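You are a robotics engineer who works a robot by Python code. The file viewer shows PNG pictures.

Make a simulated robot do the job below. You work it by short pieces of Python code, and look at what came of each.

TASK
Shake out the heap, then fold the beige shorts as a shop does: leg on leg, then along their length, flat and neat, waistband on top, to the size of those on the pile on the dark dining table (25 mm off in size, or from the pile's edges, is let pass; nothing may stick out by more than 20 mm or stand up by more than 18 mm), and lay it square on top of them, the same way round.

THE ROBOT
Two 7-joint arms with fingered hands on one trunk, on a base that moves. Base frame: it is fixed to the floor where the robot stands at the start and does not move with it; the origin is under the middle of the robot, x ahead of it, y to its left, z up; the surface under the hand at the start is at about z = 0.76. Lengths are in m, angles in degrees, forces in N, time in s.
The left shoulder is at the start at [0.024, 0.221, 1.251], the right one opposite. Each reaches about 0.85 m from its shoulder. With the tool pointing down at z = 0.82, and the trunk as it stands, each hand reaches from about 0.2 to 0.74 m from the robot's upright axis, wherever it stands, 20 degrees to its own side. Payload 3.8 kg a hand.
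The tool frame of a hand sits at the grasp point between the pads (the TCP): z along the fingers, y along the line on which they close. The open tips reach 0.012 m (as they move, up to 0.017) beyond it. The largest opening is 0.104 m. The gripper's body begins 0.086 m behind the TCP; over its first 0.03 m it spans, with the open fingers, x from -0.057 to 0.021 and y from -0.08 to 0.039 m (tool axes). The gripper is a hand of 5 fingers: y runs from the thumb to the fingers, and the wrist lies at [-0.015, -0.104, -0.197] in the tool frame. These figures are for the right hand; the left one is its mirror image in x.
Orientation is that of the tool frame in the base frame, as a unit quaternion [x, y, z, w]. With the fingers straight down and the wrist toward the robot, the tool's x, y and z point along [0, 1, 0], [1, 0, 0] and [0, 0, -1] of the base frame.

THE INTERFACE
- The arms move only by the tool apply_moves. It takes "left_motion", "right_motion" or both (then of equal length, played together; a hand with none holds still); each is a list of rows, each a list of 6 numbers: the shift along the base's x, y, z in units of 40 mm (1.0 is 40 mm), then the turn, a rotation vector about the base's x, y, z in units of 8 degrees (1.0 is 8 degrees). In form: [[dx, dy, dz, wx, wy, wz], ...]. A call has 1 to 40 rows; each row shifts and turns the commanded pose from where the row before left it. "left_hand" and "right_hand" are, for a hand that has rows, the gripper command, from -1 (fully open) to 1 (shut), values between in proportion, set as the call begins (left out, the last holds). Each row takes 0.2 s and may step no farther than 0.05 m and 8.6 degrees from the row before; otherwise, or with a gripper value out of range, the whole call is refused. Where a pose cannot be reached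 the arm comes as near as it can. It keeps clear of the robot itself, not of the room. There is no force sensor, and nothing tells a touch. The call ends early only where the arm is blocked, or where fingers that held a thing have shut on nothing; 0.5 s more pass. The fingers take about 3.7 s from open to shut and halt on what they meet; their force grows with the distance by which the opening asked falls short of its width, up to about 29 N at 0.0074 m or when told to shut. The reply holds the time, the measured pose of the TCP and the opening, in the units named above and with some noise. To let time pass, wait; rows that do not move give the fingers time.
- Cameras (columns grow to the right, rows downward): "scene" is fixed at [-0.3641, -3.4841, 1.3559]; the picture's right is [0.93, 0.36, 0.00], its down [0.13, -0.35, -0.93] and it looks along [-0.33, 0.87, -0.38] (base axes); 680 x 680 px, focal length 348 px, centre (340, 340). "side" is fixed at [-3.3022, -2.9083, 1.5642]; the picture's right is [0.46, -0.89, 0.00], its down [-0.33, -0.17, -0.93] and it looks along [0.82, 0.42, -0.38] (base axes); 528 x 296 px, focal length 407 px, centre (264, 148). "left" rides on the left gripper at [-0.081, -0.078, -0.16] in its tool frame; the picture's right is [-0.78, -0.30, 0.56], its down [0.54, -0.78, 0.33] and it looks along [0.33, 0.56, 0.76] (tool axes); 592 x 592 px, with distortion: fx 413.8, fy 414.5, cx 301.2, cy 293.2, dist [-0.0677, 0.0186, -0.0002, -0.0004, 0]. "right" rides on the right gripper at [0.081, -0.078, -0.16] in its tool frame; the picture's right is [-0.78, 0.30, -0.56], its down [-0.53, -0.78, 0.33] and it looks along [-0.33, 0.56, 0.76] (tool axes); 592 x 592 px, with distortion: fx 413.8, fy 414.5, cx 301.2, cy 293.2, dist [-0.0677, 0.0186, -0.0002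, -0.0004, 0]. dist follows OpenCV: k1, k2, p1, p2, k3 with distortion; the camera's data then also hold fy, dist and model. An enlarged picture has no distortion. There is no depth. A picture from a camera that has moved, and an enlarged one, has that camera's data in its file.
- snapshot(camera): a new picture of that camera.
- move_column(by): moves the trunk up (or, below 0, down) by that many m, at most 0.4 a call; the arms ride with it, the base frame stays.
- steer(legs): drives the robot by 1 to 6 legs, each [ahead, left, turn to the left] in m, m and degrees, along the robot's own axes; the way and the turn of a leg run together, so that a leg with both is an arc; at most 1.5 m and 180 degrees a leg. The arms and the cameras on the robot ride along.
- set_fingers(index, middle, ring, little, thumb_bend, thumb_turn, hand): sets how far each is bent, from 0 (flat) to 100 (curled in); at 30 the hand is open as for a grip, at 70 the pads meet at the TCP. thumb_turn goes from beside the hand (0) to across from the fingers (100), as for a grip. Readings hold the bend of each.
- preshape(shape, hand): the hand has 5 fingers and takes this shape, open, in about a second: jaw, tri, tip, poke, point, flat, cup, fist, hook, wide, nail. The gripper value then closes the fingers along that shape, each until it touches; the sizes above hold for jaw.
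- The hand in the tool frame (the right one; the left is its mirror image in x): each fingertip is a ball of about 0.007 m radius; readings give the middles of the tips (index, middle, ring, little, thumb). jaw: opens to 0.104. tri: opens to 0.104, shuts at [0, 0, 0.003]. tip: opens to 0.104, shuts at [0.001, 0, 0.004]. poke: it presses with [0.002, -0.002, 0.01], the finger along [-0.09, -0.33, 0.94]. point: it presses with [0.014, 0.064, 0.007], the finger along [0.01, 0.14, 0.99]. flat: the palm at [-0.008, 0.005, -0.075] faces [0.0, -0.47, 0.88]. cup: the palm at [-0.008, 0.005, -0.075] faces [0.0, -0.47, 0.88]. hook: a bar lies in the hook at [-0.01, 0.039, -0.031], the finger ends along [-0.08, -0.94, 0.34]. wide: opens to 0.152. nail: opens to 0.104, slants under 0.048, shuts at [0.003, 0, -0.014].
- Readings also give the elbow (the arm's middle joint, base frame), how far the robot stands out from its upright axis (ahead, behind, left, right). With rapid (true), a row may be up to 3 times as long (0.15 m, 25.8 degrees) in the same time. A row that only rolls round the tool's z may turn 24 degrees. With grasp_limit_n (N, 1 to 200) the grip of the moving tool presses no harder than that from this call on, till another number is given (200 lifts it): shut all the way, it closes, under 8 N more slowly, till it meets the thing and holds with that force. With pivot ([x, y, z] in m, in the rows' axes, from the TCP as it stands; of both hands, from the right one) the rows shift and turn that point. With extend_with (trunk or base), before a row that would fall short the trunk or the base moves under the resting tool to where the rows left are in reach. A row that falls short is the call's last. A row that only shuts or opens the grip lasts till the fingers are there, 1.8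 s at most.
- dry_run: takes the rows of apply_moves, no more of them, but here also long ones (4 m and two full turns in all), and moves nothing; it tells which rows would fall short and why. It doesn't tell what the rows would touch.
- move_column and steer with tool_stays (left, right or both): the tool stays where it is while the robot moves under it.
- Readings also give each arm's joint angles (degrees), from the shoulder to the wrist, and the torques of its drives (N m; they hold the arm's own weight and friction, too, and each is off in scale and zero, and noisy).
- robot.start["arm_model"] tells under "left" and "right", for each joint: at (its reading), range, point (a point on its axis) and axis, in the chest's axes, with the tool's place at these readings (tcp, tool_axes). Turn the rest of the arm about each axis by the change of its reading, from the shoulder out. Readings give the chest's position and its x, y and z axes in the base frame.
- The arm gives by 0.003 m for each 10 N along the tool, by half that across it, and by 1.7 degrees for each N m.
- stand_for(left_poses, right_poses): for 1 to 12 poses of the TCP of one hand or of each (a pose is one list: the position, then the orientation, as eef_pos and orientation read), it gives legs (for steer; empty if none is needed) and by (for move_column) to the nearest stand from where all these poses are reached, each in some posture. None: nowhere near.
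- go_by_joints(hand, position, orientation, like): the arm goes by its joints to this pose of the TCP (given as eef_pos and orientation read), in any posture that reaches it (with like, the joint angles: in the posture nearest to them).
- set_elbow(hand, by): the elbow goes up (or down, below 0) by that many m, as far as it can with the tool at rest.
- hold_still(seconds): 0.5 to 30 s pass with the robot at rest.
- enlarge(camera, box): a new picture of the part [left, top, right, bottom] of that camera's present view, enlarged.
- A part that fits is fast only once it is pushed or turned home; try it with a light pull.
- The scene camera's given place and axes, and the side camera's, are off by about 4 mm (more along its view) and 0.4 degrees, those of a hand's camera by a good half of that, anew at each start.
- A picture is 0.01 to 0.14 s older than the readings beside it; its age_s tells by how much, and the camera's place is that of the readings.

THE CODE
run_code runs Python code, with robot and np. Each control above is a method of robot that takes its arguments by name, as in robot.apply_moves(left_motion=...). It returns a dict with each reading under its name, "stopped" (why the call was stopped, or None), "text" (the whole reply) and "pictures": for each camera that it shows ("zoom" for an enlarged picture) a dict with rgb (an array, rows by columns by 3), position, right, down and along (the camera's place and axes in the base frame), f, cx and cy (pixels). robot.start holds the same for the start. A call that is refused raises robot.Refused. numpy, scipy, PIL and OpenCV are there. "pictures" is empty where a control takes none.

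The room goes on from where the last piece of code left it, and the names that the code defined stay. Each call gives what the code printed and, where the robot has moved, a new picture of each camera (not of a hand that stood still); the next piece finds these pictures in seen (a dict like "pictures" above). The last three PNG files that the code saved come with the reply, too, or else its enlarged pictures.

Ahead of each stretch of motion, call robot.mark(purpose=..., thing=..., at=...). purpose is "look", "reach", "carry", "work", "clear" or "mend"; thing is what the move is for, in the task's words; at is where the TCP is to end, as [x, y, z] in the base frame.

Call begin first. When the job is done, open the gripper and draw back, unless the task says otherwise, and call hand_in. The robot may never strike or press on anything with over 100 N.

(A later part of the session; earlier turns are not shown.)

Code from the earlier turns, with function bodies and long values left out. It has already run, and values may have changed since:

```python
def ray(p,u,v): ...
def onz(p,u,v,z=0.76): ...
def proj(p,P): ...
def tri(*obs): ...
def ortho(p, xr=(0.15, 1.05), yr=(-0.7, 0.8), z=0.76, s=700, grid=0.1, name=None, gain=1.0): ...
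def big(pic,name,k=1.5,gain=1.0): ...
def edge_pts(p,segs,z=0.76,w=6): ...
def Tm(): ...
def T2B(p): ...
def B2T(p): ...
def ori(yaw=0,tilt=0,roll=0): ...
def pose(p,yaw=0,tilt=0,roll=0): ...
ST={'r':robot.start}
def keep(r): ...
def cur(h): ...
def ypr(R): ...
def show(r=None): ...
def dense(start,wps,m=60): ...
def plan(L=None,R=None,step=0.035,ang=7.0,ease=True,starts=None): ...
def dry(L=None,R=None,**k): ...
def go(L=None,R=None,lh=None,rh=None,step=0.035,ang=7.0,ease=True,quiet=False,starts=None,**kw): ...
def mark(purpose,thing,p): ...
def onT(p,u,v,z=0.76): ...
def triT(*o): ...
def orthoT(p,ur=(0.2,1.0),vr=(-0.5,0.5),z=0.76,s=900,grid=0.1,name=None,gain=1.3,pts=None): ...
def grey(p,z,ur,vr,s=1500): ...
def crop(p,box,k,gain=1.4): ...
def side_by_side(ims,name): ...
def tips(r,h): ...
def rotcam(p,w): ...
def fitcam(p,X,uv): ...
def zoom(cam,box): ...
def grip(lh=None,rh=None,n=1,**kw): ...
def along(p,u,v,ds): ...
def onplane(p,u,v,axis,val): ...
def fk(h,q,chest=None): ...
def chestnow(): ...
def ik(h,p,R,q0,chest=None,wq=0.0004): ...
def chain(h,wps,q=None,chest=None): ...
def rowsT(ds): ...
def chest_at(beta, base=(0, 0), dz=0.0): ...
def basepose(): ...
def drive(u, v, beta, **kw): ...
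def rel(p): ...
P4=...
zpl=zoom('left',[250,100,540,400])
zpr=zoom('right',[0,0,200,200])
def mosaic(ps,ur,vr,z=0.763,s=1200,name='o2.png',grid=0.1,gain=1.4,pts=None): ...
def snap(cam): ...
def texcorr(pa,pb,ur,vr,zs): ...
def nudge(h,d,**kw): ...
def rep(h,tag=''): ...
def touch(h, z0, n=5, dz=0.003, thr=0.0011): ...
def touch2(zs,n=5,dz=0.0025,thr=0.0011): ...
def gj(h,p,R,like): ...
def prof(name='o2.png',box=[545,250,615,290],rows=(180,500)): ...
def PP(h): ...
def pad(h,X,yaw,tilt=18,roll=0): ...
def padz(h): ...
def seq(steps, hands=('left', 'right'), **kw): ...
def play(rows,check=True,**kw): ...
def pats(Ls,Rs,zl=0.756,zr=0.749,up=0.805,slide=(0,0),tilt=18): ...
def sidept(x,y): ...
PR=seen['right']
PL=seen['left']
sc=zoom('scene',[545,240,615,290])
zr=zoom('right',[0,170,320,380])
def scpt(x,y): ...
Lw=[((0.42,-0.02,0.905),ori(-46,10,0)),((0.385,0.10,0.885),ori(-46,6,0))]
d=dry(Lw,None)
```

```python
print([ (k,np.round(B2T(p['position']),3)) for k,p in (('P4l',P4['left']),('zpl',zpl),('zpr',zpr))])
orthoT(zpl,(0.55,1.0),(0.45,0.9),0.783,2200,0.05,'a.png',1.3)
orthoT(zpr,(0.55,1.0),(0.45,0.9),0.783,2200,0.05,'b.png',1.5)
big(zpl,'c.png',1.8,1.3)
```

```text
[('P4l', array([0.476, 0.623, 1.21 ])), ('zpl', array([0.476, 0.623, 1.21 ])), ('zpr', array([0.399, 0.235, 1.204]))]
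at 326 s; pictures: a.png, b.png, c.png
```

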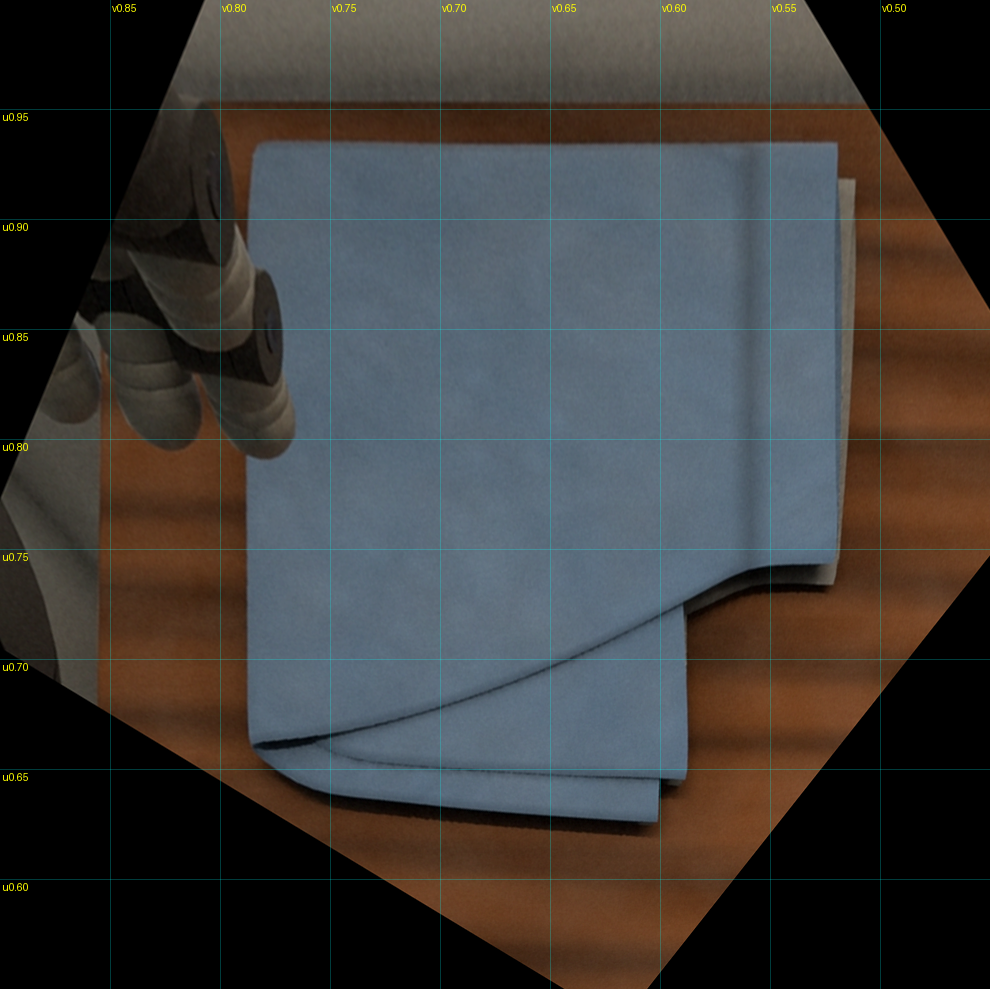

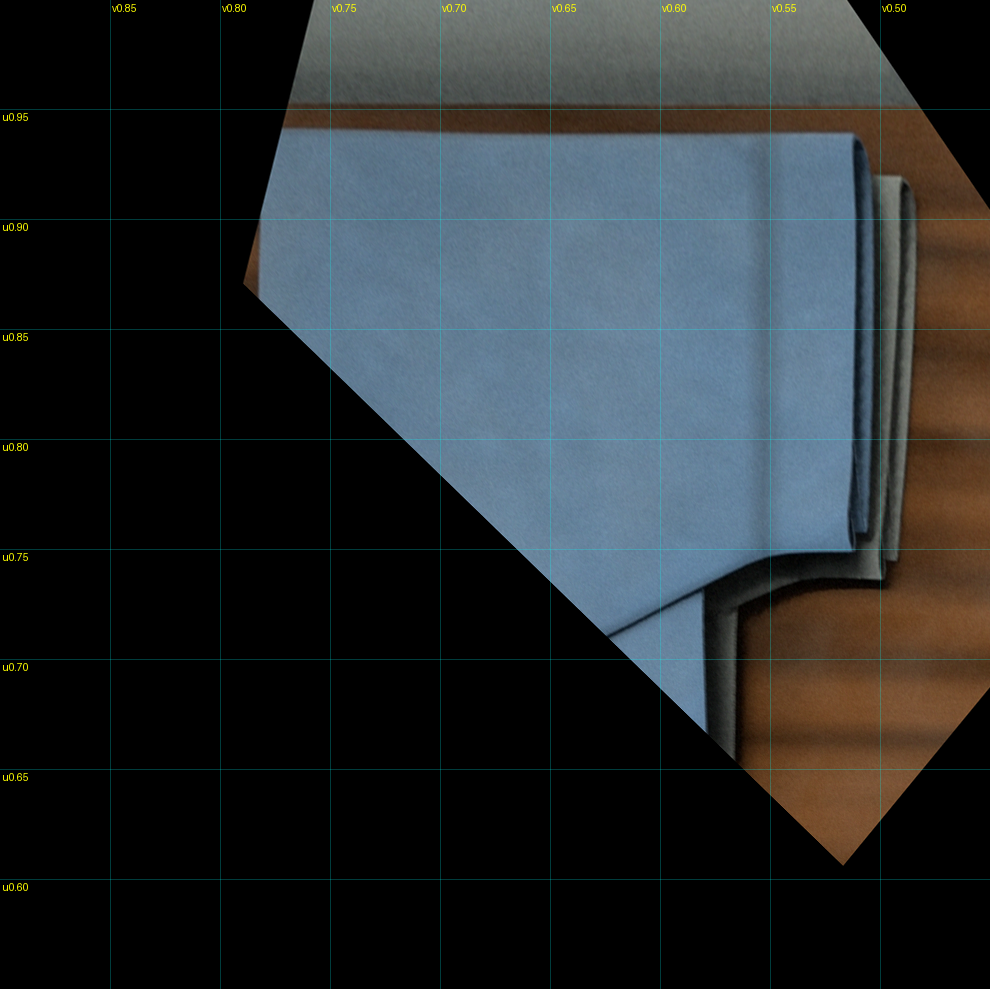

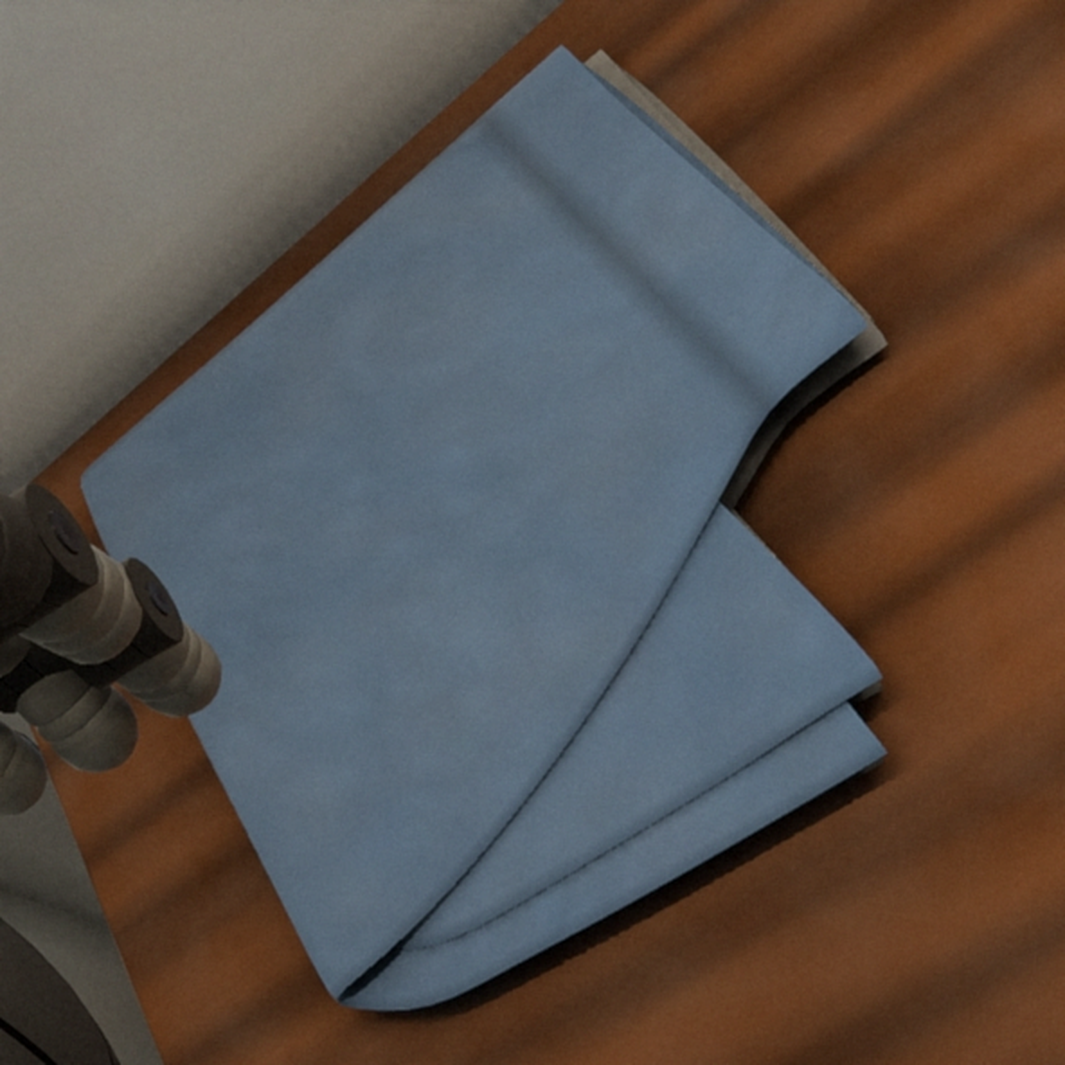

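```python
print(PP('left'),PP('right'))
```

```text
[ 0.011   0.097  -0.0155] [-0.011   0.097  -0.0155]
at 326 s; pictures: none, as the robot has not moved
```

```python
TL=21
def LP(u,v,z,yaw=-65): return pad('left',(u,v,z),yaw,TL)
def RP(u,v,z,yaw=68): return pad('right',(u,v,z),yaw,TL)
steps=[(LP(0.505,0.028,0.815),RP(0.385,-0.145,0.815),0.035,0),
       (LP(0.505,0.028,0.785),RP(0.383,-0.158,0.793),0.02,0),
       (LP(0.505,0.028,0.765),RP(0.378,-0.197,0.773),0.015,0),
       (LP(0.505,0.028,0.760),RP(0.378,-0.198,0.750),0.01,4),
       (LP(0.505,0.028,0.80),RP(0.378,-0.200,0.795),0.03,0),
       (LP(0.44,0.036,0.81),RP(0.50,-0.165,0.805),0.035,0),
       (LP(0.44,0.036,0.785),RP(0.505,-0.198,0.774),0.018,0),
       (LP(0.44,0.036,0.760),RP(0.505,-0.200,0.750),0.01,4),
       (LP(0.44,0.036,0.80),RP(0.505,-0.202,0.795),0.03,0),
       (LP(0.37,0.04,0.83),RP(0.44,-0.215,0.83),0.035,0)]
rows=seq(steps);n=len(rows['left_motion']);m=int(np.ceil(n/40));rr={k:[list(np.sum(v[i:i+m],0)) for i in range(0,n,m)] for k,v in rows.items()}
t=robot.dry_run(**rr)['text'];print(n,t)
if 'every row' in t:
    mark('work','beige shorts: pat the fold and the waistband flat',(0.44,-0.08,0.78))
    keep(robot.preshape(shape='flat',hand='left'));keep(robot.preshape(shape='flat',hand='right'))
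    r=play(seq(steps),check=False)
    prof('c.png',[545,240,615,290],(200,530))
    zs=zoom('side',[160,44,222,76]);big(zs,'b.png',2,1.5)
```

```text
38 right hand would fall short: row 12 (row 12: joint 3, 5 at its end (1 is at the shoulder); short by 0.007 m and 0.0 degrees; another posture of the arm reaches the last pose; with extend_with the robot looks for a place from which the rows are in reach)
left fingertips at the last pose, as now bent (base frame): [[0.339, -0.013, 0.785], [0.356, -0.012, 0.785], [0.372, -0.008, 0.788], [0.387, -0.005, 0.801], [0.341, 0.026, 0.771]]
right fingertips at the last pose, as now bent (base frame): [[0.298, -0.38, 0.784], [0.311, -0.39, 0.784], [0.323, -0.402, 0.788], [0.333, -0.414, 0.8], [0.278, -0.413, 0.77]]
at 326 s; pictures: scene, side
```

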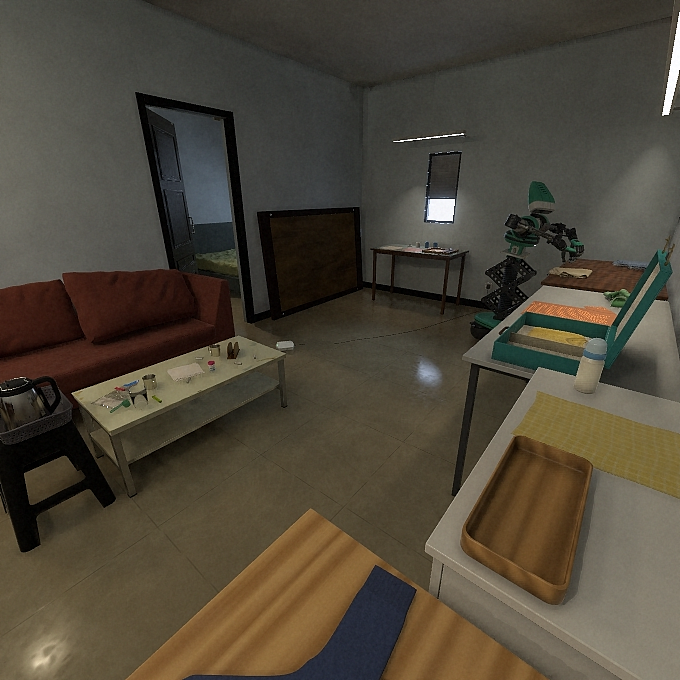

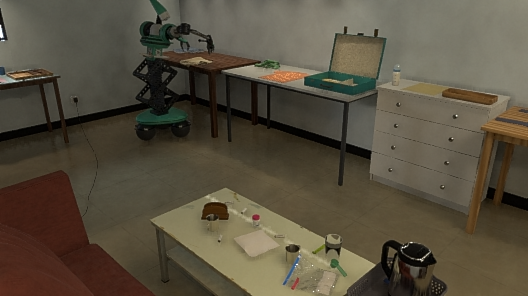

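```python
def mk(yr):
    RP_=lambda u,v,z:RP(u,v,z,yr)
    return [(LP(0.505,0.028,0.815),RP_(0.385,-0.145,0.815),0.035,0),
       (LP(0.505,0.028,0.785),RP_(0.383,-0.158,0.793),0.02,0),
       (LP(0.505,0.028,0.765),RP_(0.380,-0.195,0.773),0.015,0),
       (LP(0.505,0.028,0.760),RP_(0.380,-0.196,0.750),0.01,4),
       (LP(0.505,0.028,0.80),RP_(0.380,-0.198,0.795),0.03,0),
       (LP(0.44,0.036,0.81),RP_(0.505,-0.165,0.805),0.035,0),
       (LP(0.44,0.036,0.785),RP_(0.512,-0.196,0.774),0.018,0),
       (LP(0.44,0.036,0.760),RP_(0.512,-0.198,0.750),0.01,4),
       (LP(0.44,0.036,0.80),RP_(0.512,-0.200,0.795),0.03,0),
       (LP(0.37,0.04,0.83),RP_(0.44,-0.215,0.83),0.035,0)]
def drows(rows):
    n=len(next(iter(rows.values())));m=int(np.ceil(n/40));rr={k:[list(np.sum(v[i:i+m],0)) for i in range(0,n,m)] for k,v in rows.items()}
    t=robot.dry_run(**rr)['text'].split('\n');t=[x for x in t if 'fingertips' not in x];print(n,t);return 'every row' in t[0]
for yr in (58,52,45):
    steps=mk(yr)
    if drows(seq(steps)):
        print(yr)
        mark('work','beige shorts: pat the fold and the waistband flat',(0.44,-0.08,0.78))
        keep(robot.preshape(shape='flat',hand='left'));keep(robot.preshape(shape='flat',hand='right'))
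        r=play(seq(steps),check=False)
        prof('c.png',[545,240,615,290],(200,530))
        zs=zoom('side',[160,44,222,76]);big(zs,'b.png',2,1.5)
        break
```

```text
39 ['right hand would fall short: row 14 (row 14: joint 3, 5 at its end (1 is at the shoulder); short by 0.009 m and 0.0 degrees; another posture of the arm reaches the last pose; with extend_with the robot looks for a place from which the rows are in reach)']
39 ['right hand would fall short: row 14 (row 14: joint 3, 5 at its end (1 is at the shoulder); short by 0.01 m and 0.0 degrees; another posture of the arm reaches the last pose; with extend_with the robot looks for a place from which the rows are in reach)']
39 ['right hand would fall short: row 13, 14 (row 13: joint 3, 5 at its end (1 is at the shoulder); short by 0.008 m and 0.0 degrees; another posture of the arm reaches the last pose; with extend_with the robot looks for a place from which the rows are in reach)']
at 326 s; pictures: scene, side
```

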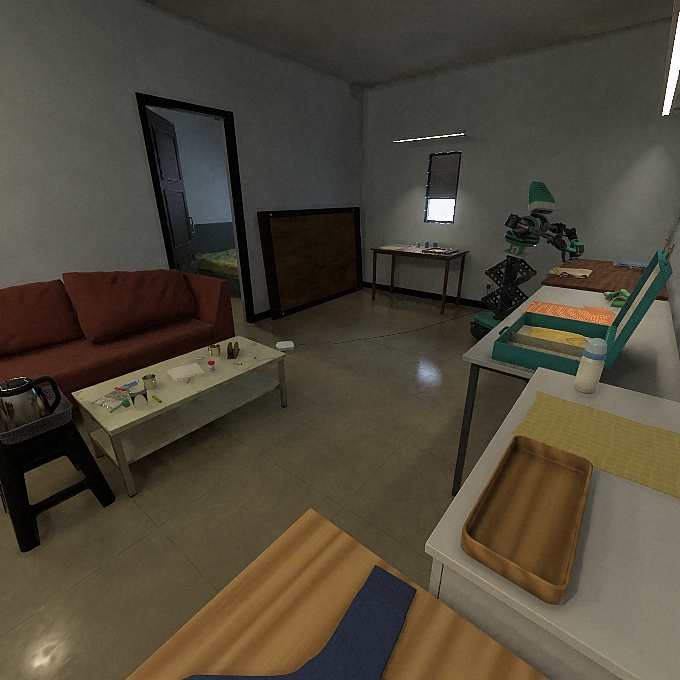

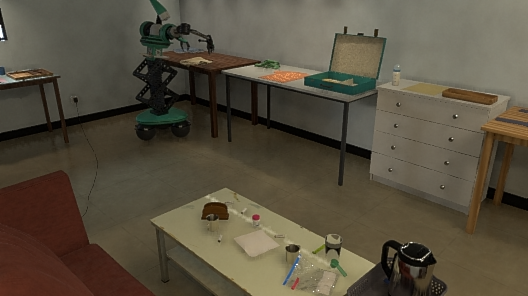

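```python
w=[RP(0.385,-0.145,0.83,55),RP(0.38,-0.196,0.75,55),RP(0.512,-0.198,0.75,55)]
for q0 in (None,[60,50,-60,100,110,-50,-50],[70,40,-80,100,90,-50,-10],[30,40,-20,100,90,-70,-80],[20,40,0,100,60,-80,-60]):
    chain('right',w,q0);print()
```

```text
r [ 0.33 -0.21  0.78] q [  62.  101.  -92.  130.  162.  -16. -105.] err 0.000 0.1 elb [ 0.01 -0.49  1.13] wr [ 0.24 -0.35  0.93]
r [ 0.32 -0.26  0.7 ] q [ 109.   99. -145.  115.  162.  -24. -115.] err 0.005 1.8 elb [ 0.01 -0.48  1.08] wr [ 0.24 -0.4   0.86]
r [ 0.45 -0.26  0.7 ] q [  56.   76.  -82.   92.  162.  -30. -105.] err 0.000 0.1 elb [ 0.11 -0.47  1.04] wr [ 0.37 -0.41  0.85]

r [ 0.33 -0.21  0.78] q [  75.  101. -104.  130.  153.  -17.  -98.] err 0.000 0.1 elb [ 0.01 -0.49  1.12] wr [ 0.24 -0.35  0.93]
r [ 0.32 -0.26  0.7 ] q [ 109.   99. -145.  115.  162.  -24. -115.] err 0.005 1.8 elb [ 0.01 -0.48  1.08] wr [ 0.24 -0.4   0.86]
r [ 0.45 -0.26  0.7 ] q [  56.   76.  -82.   92.  162.  -30. -105.] err 0.000 0.1 elb [ 0.11 -0.47  1.04] wr [ 0.37 -0.41  0.85]

r [ 0.33 -0.21  0.78] q [ 100.  104. -126.  130.  137.  -20.  -84.] err 0.000 0.1 elb [-0.01 -0.48  1.09] wr [ 0.24 -0.35  0.93]
r [ 0.32 -0.26  0.7 ] q [ 109.   99. -145.  115.  162.  -24. -115.] err 0.005 1.8 elb [ 0.01 -0.48  1.08] wr [ 0.24 -0.4   0.86]
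r [ 0.45 -0.26  0.7 ] q [  56.   76.  -82.   92.  162.  -30. -105.] err 0.000 0.1 elb [ 0.11 -0.47  1.04] wr [ 0.37 -0.41  0.85]

r [ 0.33 -0.21  0.78] q [-22.  24.  26. 130.  83. -72. -60.] err 0.000 0.0 elb [-0.08 -0.32  0.87] wr [ 0.24 -0.35  0.93]
r [ 0.32 -0.26  0.7 ] q [-21.  22.  26. 113.  87. -72. -77.] err 0.000 0.0 elb [-0.08 -0.32  0.87] wr [ 0.24 -0.41  0.85]
r [ 0.45 -0.26  0.7 ] q [  7.  26.  14.  92.  81. -73. -73.] err 0.000 0.0 elb [ 0.05 -0.33  0.85] wr [ 0.37 -0.41  0.85]

r [ 0.33 -0.21  0.78] q [-17.  16.  27. 130.  78. -79. -61.] err 0.000 0.0 elb [-0.07 -0.29  0.85] wr [ 0.24 -0.35  0.93]
r [ 0.32 -0.26  0.7 ] q [-17.  16.  29. 113.  82. -79. -78.] err 0.000 0.0 elb [-0.07 -0.29  0.85] wr [ 0.24 -0.41  0.85]
r [ 0.45 -0.26  0.7 ] q [  9.  21.  18.  92.  76. -78. -74.] err 0.000 0.0 elb [ 0.06 -0.31  0.84] wr [ 0.37 -0.41  0.85]
at 326 s; pictures: none, as the robot has not moved
```

```python
p,R=RP(0.385,-0.16,0.89,58)
q1,e,ea,pts=ik('right',p,R,[0,45,0,130,95,-55,-55]);print(q1.round(0),e,pts[3].round(2))
q0=np.array(ST['r']['right_joint angles'])
for s in np.linspace(0,1,6):
    P,Rr,pts=fk('right',q0+(q1-q0)*s);print(round(s,1),P.round(3),pts[3].round(2),pts[5].round(2))
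chain('right',[RP(0.385,-0.145,0.815,58),RP(0.38,-0.196,0.75,58),RP(0.512,-0.198,0.75,58)],q1)
```

```text
[-23.  38.  32. 132.  95. -70. -54.] 2.306391455280719e-05 [-0.07 -0.39  0.91]
0.0 [ 0.4   -0.32   0.891] [ 0.01 -0.48  1.18] [ 0.32 -0.44  1.06]
0.2 [ 0.386 -0.21   0.875] [ 0.06 -0.49  1.12] [ 0.35 -0.36  1.03]
0.4 [ 0.367 -0.143  0.877] [ 0.07 -0.48  1.05] [ 0.35 -0.31  1.02]
0.6 [ 0.357 -0.123  0.882] [ 0.05 -0.46  0.99] [ 0.34 -0.3   1.01]
0.8 [ 0.353 -0.152  0.873] [ 0.   -0.43  0.94] [ 0.31 -0.33  1.  ]
1.0 [ 0.331 -0.226  0.841] [-0.07 -0.39  0.91] [ 0.25 -0.38  0.99]
r [ 0.33 -0.21  0.77] q [-24.  34.  22. 125.  90. -64. -63.] err 0.000 0.0 elb [-0.07 -0.37  0.9 ] wr [ 0.25 -0.36  0.91]
r [ 0.33 -0.26  0.7 ] q [-22.  32.  22. 111.  95. -66. -79.] err 0.000 0.0 elb [-0.07 -0.36  0.89] wr [ 0.25 -0.41  0.85]
r [ 0.46 -0.26  0.7 ] q [  9.  34.   8.  88.  89. -70. -75.] err 0.000 0.0 elb [ 0.06 -0.36  0.87] wr [ 0.38 -0.41  0.85]
at 326 s; pictures: none, as the robot has not moved
```

```python
mark('reach','beige shorts, waistband: to pat it flat',p)
r=gj('right',p,R,[0,45,0,130,95,-55,-55]);show(r)
steps=mk(58)
if drows(seq(steps)):
    mark('work','beige shorts: pat the fold and the waistband flat',(0.44,-0.08,0.78))
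    keep(robot.preshape(shape='flat',hand='left'));keep(robot.preshape(shape='flat',hand='right'))
    r=play(seq(steps),check=False)
    prof('c.png',[545,240,615,290],(200,530))
    zs=zoom('side',[160,44,222,76]);big(zs,'b.png',2,1.5)
```

```text
ik [-23.  38.  32. 132.  95. -70. -54.] 0.0 elb [-0.07 -0.39  0.91]
t 328.9 stopped None base [-0.0196, 0.035, -17.7] chest [0.0044, 0.0271, 1.1157] trunk [-0.191, 0.266]
  left [0.3853 0.1002 0.8848] [-46.1   6.    0. ] w 0.0265 bend [60.0, 60.0, 60.0, 60.0, 60.0, 100.0] q [82.2, 65.2, -79.3, 137.5, 59.1, -53.3, 32.0] elb [0.18 0.5  1.07]
  right [ 0.3305 -0.2269  0.8402] [57.9 21.2  0.1] w 0.0241 bend [59.0, 60.0, 60.0, 60.0, 61.0, 100.0] q [-23.2, 37.4, 32.6, 131.6, 95.2, -70.1, -54.0] elb [-0.07 -0.38  0.91]
38 ['every row is in reach']
t 339.6 stopped None base [-0.0196, 0.035, -17.7] chest [0.0042, 0.0271, 1.1167] trunk [-0.191, 0.266]
  left [0.3241 0.1123 0.7811] [-65.   21.    0.1] w 0.0 bend [0.0, 0.0, 0.0, 0.0, 70.0, 0.0] q [63.3, 78.0, -90.8, 134.6, 67.1, -12.3, -11.3] elb [0.1  0.53 1.05]
  right [ 0.3856 -0.2812  0.7809] [58.  20.8 -0.1] w 0.0 bend [1.0, 0.0, 0.0, 1.0, 71.0, 0.0] q [-11.2, 40.8, 23.1, 110.1, 96.8, -70.6, -66.4] elb [-0.02 -0.39  0.9 ]
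at 340 s; pictures: scene, right, left, side, c.png, b.png
```

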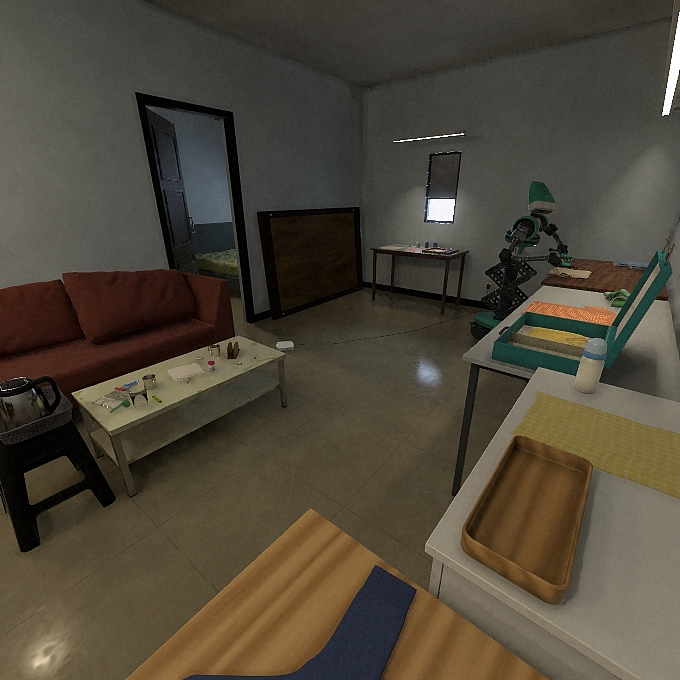

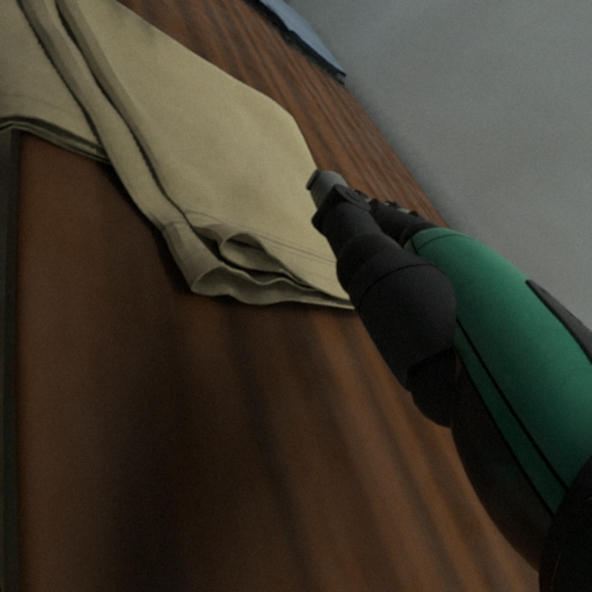

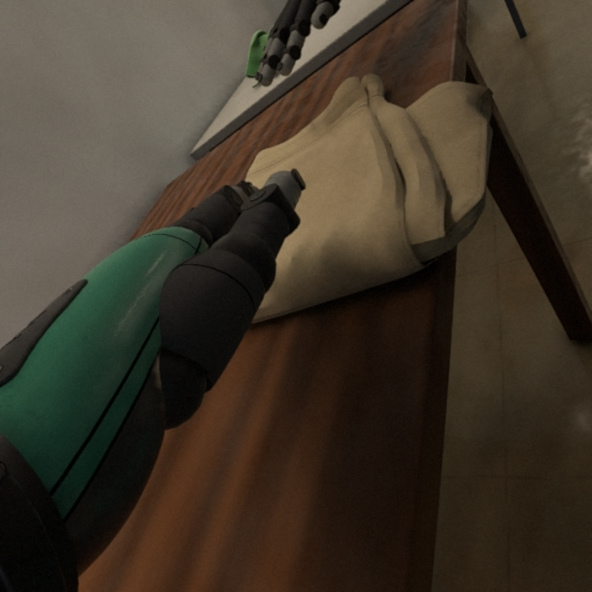

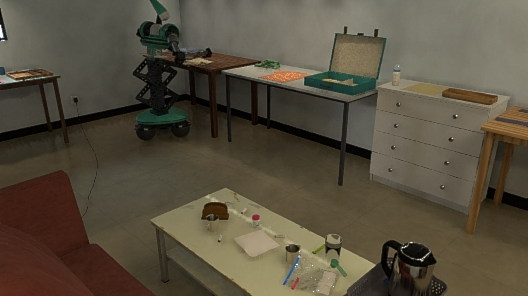

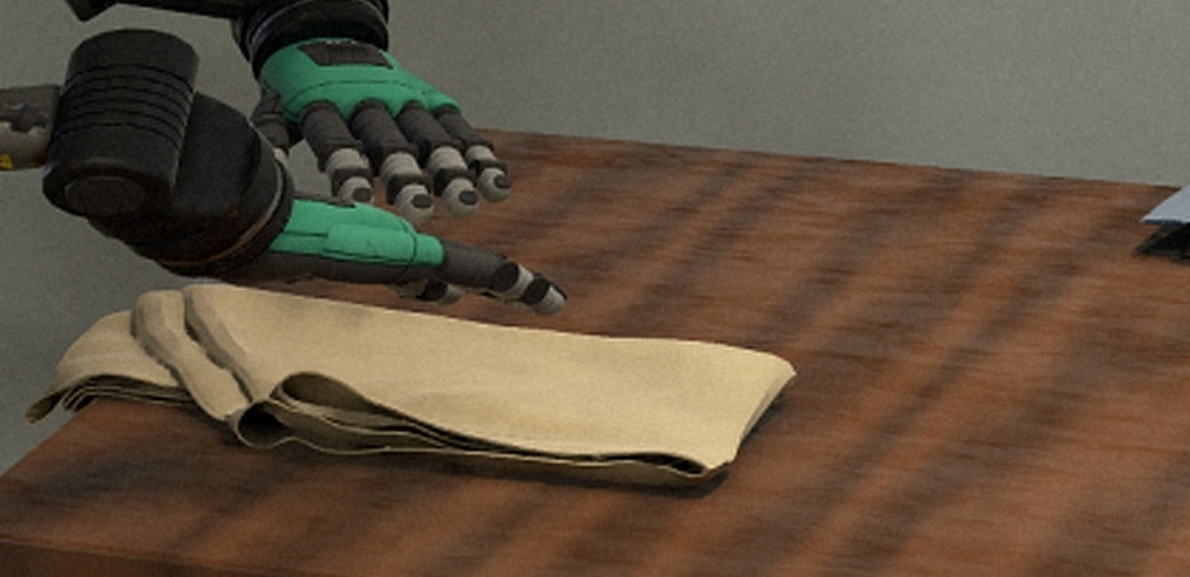

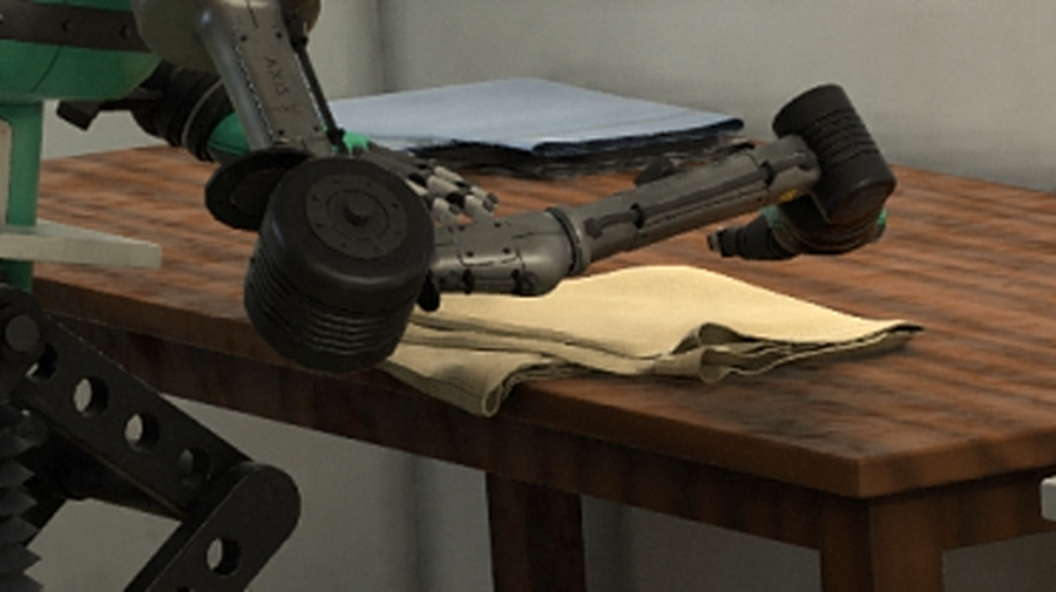

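```python
PR=snap('right');PL=snap('left');sc=zoom('scene',[560,258,590,282]);zr=zoom('right',[140,190,370,330])
big(zr,'a.png',1.8,1.9);big(sc,'b.png',1.5,1.4)
r=ST['r'];print([k for k in r.keys()])
for h in ('left','right'):
    k=[x for x in r if x.startswith(h) and 'tip' in x]
    print(h,padz(h),[np.round(B2T(t),3) for t in r[k[0]]] if k else None)
```

```text
['stopped', 'text', 'clock', 'left_eef_pos', 'left_orientation', 'left_grip_width', 'left_shape', 'left_bend', 'left_fingertips', 'left_joint angles', 'left_joint torques', 'left_elbow', 'right_eef_pos', 'right_orientation', 'right_grip_width', 'right_shape', 'right_bend', 'right_fingertips', 'right_joint angles', 'right_joint torques', 'right_elbow', "left joints allow a turn about the tool's z of", "right joints allow a turn about the tool's z of", 'trunk travel left (down, up)', 'robot x, y, heading', 'stands out', 'chest position', 'chest axes', 'pictures']
left [0.3699 0.04   0.8304] [array([-0.041,  0.088, -0.024]), array([-0.023,  0.104, -0.019]), array([ 0.002,  0.103, -0.024]), array([ 0.03 ,  0.089, -0.036]), array([-0.057,  0.041, -0.047])]
right [ 0.44   -0.2147  0.8298] [array([-0.017,  0.093, -0.021]), array([-0.042,  0.097, -0.019]), array([-0.061,  0.082, -0.024]), array([-0.075,  0.054, -0.036]), array([ 0.02 ,  0.067, -0.047])]
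at 340 s; pictures: a.png, b.png
```

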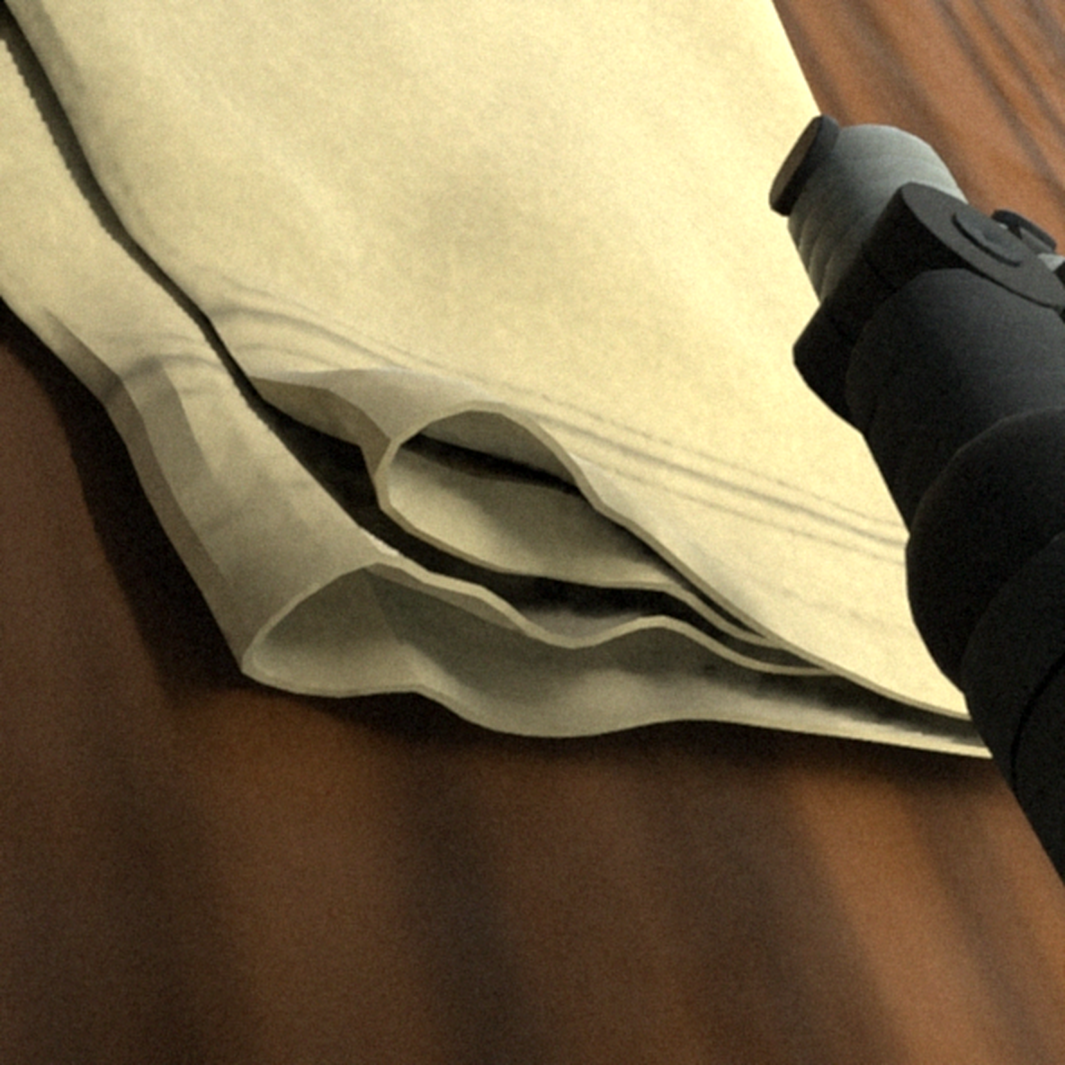

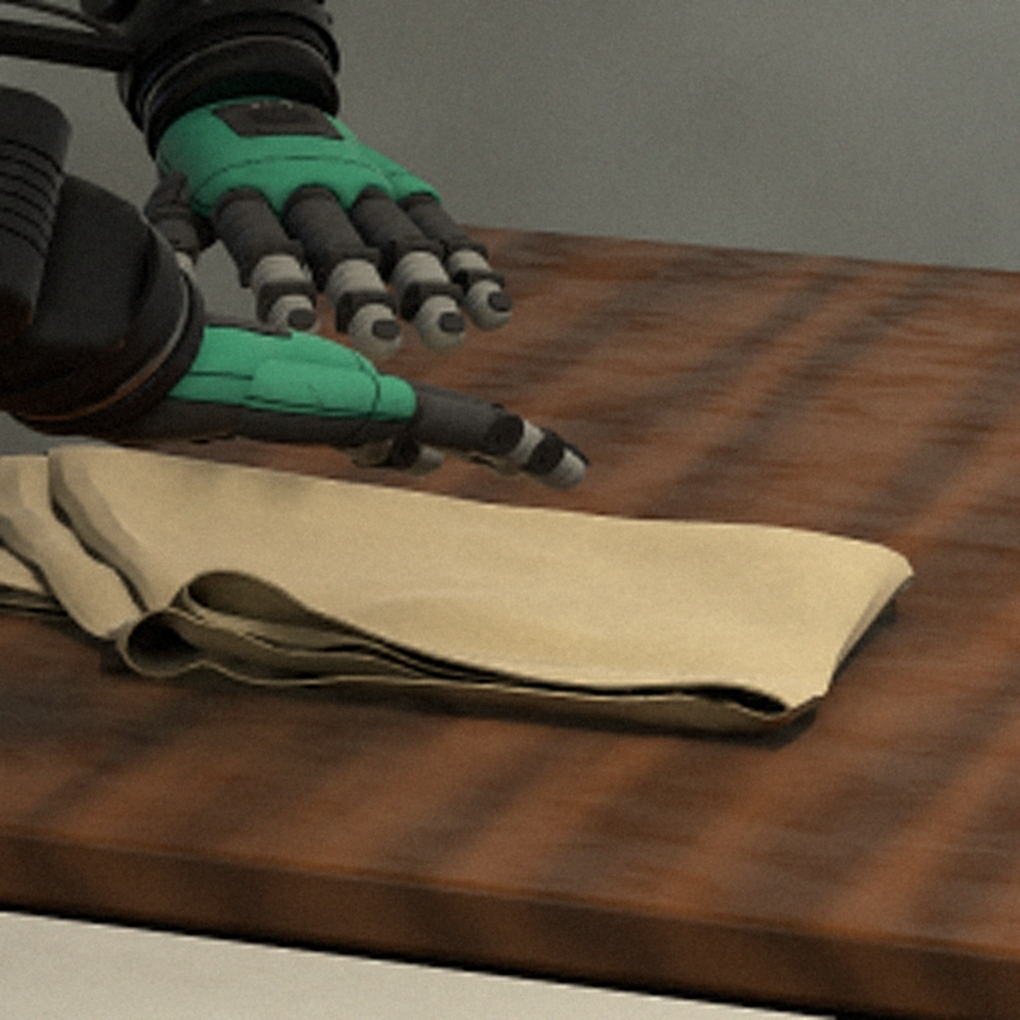

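```python
def tips(h):
    p,R=cur(h);return np.array([p+Tm().T@R.apply(t) for t in ST['r'][h+'_fingertips']]).round(3)
print(tips('right')-padz('right'));print(tips('left')-padz('left'))
zs=zoom('side',[190,56,220,70]);big(zs,'c.png',2,1.5)
A_=lambda x,y:(zr,x/1.8,y/1.8);S_=lambda x,y:(sc,x/1.5,y/1.5)
for n,a,b in (('up top',(480,407),(225,572)),('up side',(382,490),(188,595)),('low top',(378,566),(172,610)),('low side',(245,665),(125,655)),('low bottom',(550,736),(262,686))):
    print(n,triT(A_(*a),S_(*b)))
print(B2T(zr['position']))
```

```text
[[-0.023   0.0077  0.0042]
 [ 0.003   0.0057  0.0062]
 [ 0.017  -0.0143  0.0082]
 [ 0.022  -0.0473  0.0112]
 [-0.069  -0.0143  0.0152]]
[[-0.0229 -0.006   0.0076]
 [ 0.0021 -0.007   0.0066]
 [ 0.0191  0.012   0.0086]
 [ 0.0291  0.044   0.0116]
 [-0.0679  0.022   0.0146]]
up top (array([ 0.3676, -0.212 ,  0.7954]), [0.0009, 0.0009])
up side (array([ 0.3591, -0.2185,  0.7871]), [0.0001, 0.0001])
low top (array([ 0.3571, -0.2274,  0.784 ]), [0.0007, 0.0007])
low side (array([ 0.348 , -0.2313,  0.7691]), [0.0015, 0.0015])
low bottom (array([ 0.3889, -0.2334,  0.7659]), [0.003, 0.003])
[ 0.24807678 -0.34705118  0.9021    ]
at 340 s; pictures: c.png
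```

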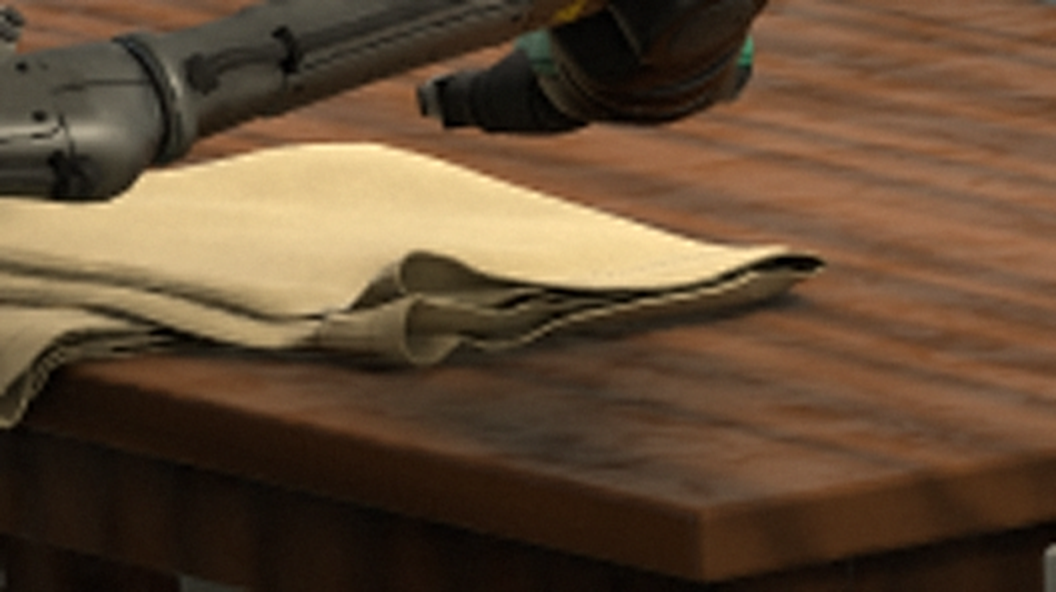

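```python
def RP2(u,v,z,yaw=58,t=15): return pad('right',(u,v,z),yaw,t)
def LP2(u,v,z,yaw=-65,t=18): return pad('left',(u,v,z),yaw,t)
steps=[(LP2(0.372,0.042,0.805),RP2(0.378,-0.205,0.812),0.03,0),
       (LP2(0.372,0.042,0.785),RP2(0.368,-0.216,0.776),0.015,0),
       (LP2(0.372,0.042,0.759),RP2(0.366,-0.217,0.743),0.01,2)]
mark('work','beige shorts: press the waistband corner and the fold flat',(0.32,-0.28,0.72))
r=play(seq(steps));print(padz('right'),padz('left'));print(tips('right'))
zr=zoom('right',[150,100,450,330]);big(zr,'a.png',1.8,2.2)
prof('c.png',[550,250,600,285],(150,500))
```

```text
dry 12 ['every row is in reach']
t 342.5 stopped None base [-0.0196, 0.035, -17.7] chest [0.0027, 0.0279, 1.1168] trunk [-0.191, 0.266]
  left [0.3243 0.1152 0.7194] [-64.9  19.7   0. ] w 0.0 bend [0.0, 0.0, 0.0, 0.0, 70.0, 0.0] q [57.4, 71.9, -92.6, 125.8, 61.0, -8.1, -11.0] elb [0.12 0.52 1.03]
  right [ 0.31   -0.2866  0.7086] [57.8 17.  -0.3] w 0.096 bend [0.0, 0.0, 0.0, 1.0, 71.0, 0.0] q [-25.3, 32.7, 26.8, 112.6, 93.0, -69.1, -77.1] elb [-0.08 -0.36  0.9 ]
[ 0.3662 -0.2178  0.7519] [0.3708 0.0419 0.7668]
[[ 0.344 -0.207  0.766]
 [ 0.372 -0.209  0.766]
 [ 0.383 -0.232  0.762]
 [ 0.389 -0.264  0.765]
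 [ 0.298 -0.231  0.77 ]]
at 342 s; pictures: scene, right, left, side, a.png, c.png
```

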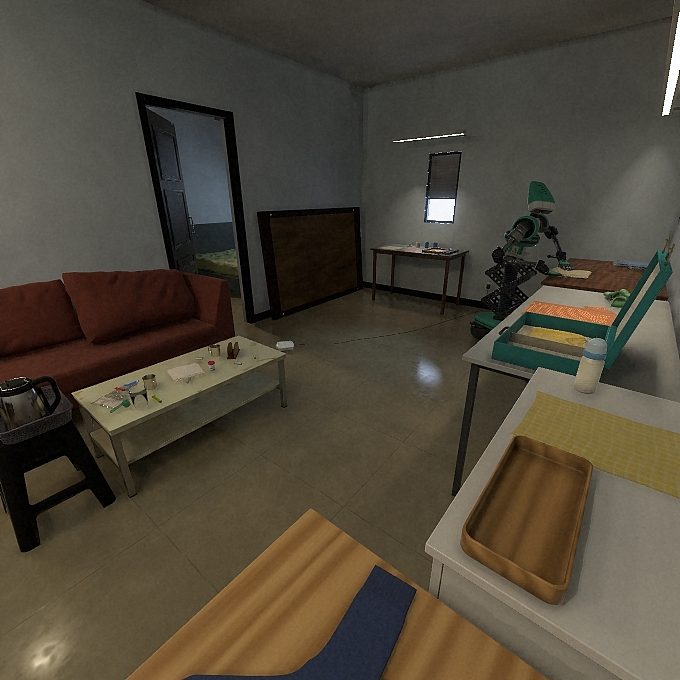

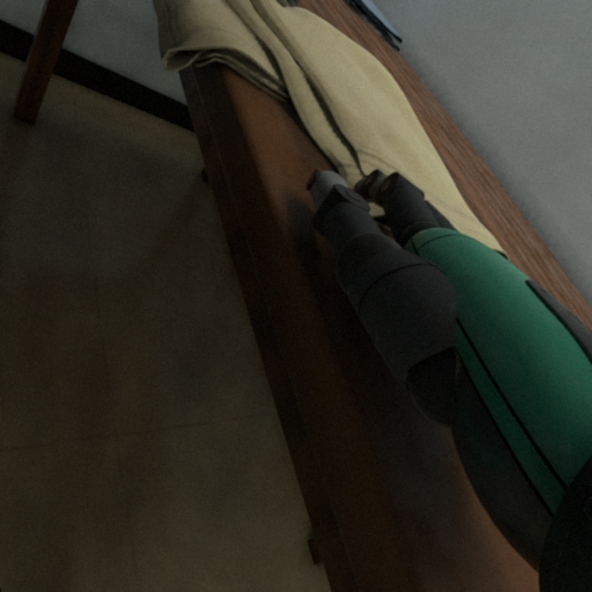

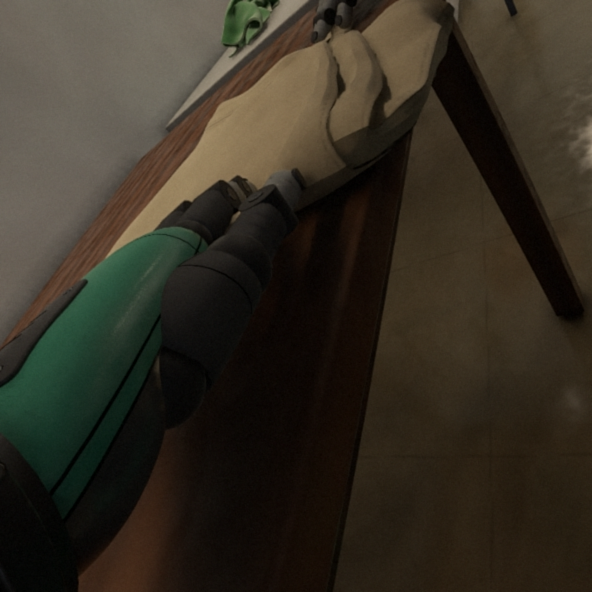

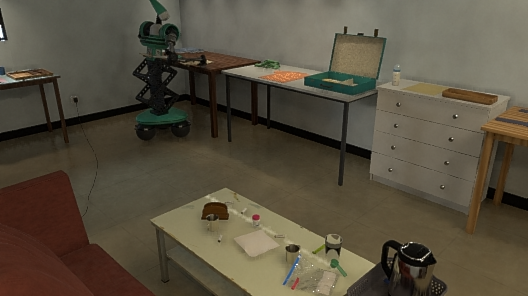

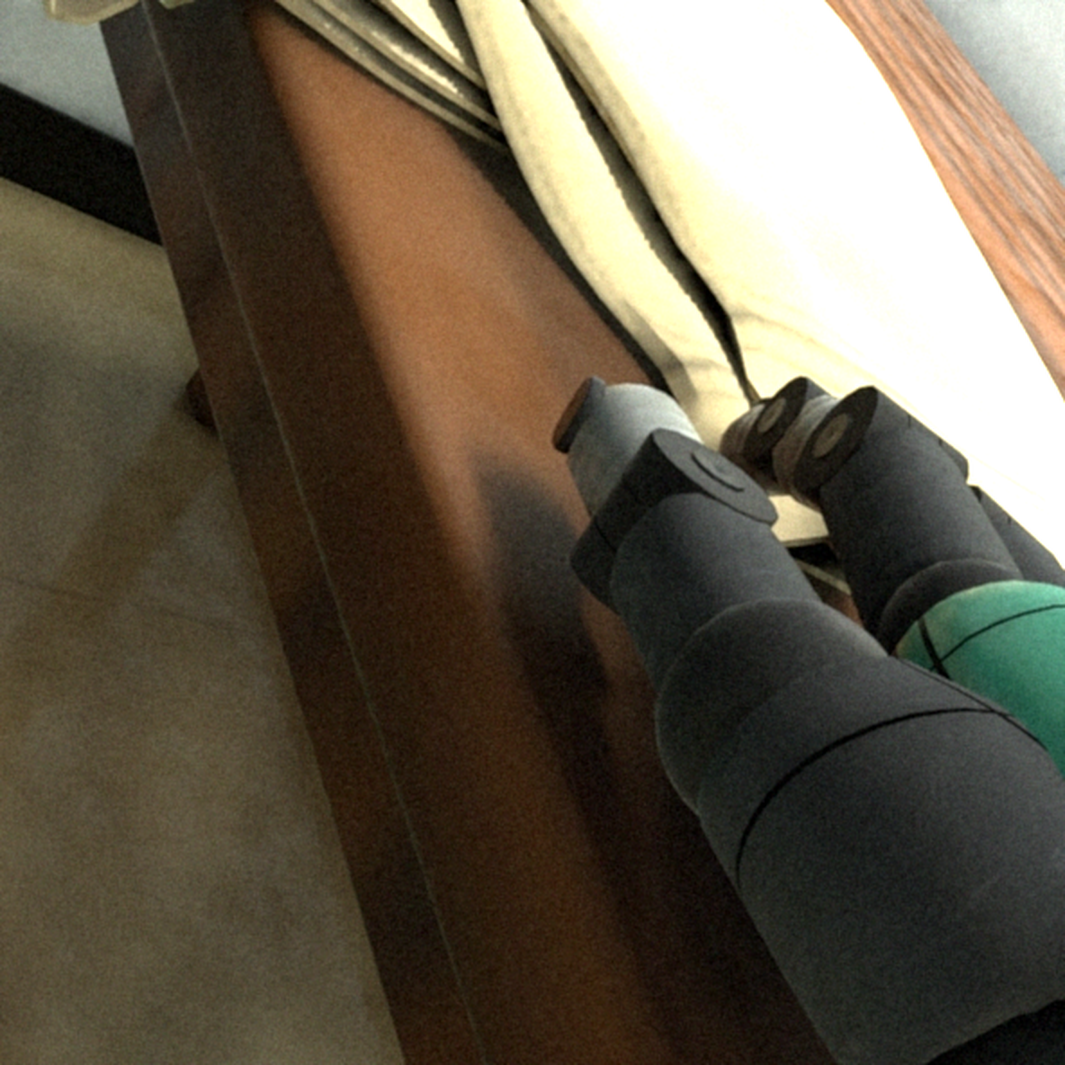

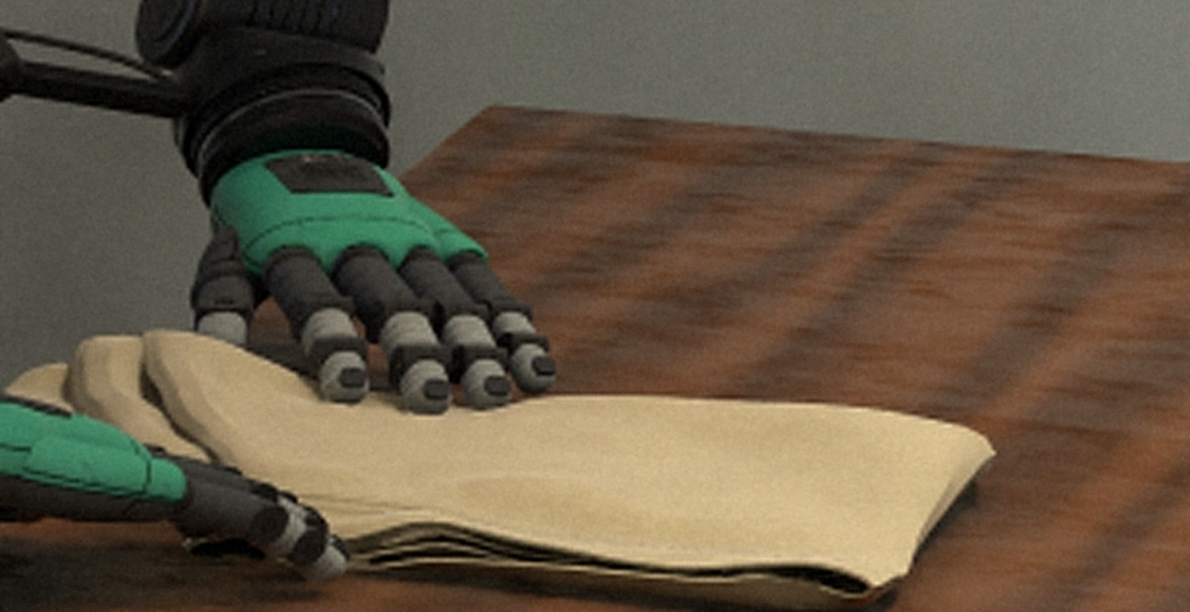

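```python
steps=[(LP2(0.372,0.042,0.759),RP2(0.366,-0.217,0.743),0.01,2),
       (LP2(0.37,0.042,0.803),RP2(0.366,-0.218,0.785),0.03,0),
       (LP2(0.31,0.043,0.808),RP2(0.354,-0.222,0.79),0.03,0),
       (LP2(0.308,0.043,0.787),RP2(0.353,-0.222,0.772),0.02,0),
       (LP2(0.308,0.043,0.758),RP2(0.353,-0.222,0.742),0.01,6),
       (LP2(0.308,0.043,0.805),RP2(0.353,-0.223,0.79),0.03,0),
       (LP2(0.36,0.06,0.85),RP2(0.42,-0.225,0.84),0.035,0)]
r=play(seq(steps))
if r:
    PR=snap('right');PL=snap('left');sc=zoom('scene',[548,256,598,284]);zr=zoom('right',[120,170,380,340])
    big(zr,'a.png',1.8,1.9);big(sc,'b.png',1.7,1.4)
    zs=zoom('side',[175,52,222,74]);big(zs,'c.png',2,1.5)
```

```text
dry 24 ['every row is in reach']
t 347.8 stopped None base [-0.0196, 0.035, -17.7] chest [0.0046, 0.0271, 1.1162] trunk [-0.191, 0.266]
  left [0.3139 0.1364 0.8008] [-65.4  15.9  -0.2] w 0.096 bend [1.0, 0.0, 2.0, 0.0, 70.0, 0.0] q [63.7, 83.7, -85.7, 139.0, 76.5, -20.3, -17.1] elb [0.08 0.54 1.07]
  right [ 0.3621 -0.2958  0.7954] [58.2 12.9  0.5] w 0.0 bend [0.0, 1.0, 0.0, 0.0, 71.0, 0.0] q [-16.1, 45.8, 27.6, 115.7, 94.4, -73.1, -59.4] elb [-0.03 -0.41  0.92]
at 348 s; pictures: scene, right, left, side, a.png, b.png, c.png
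```

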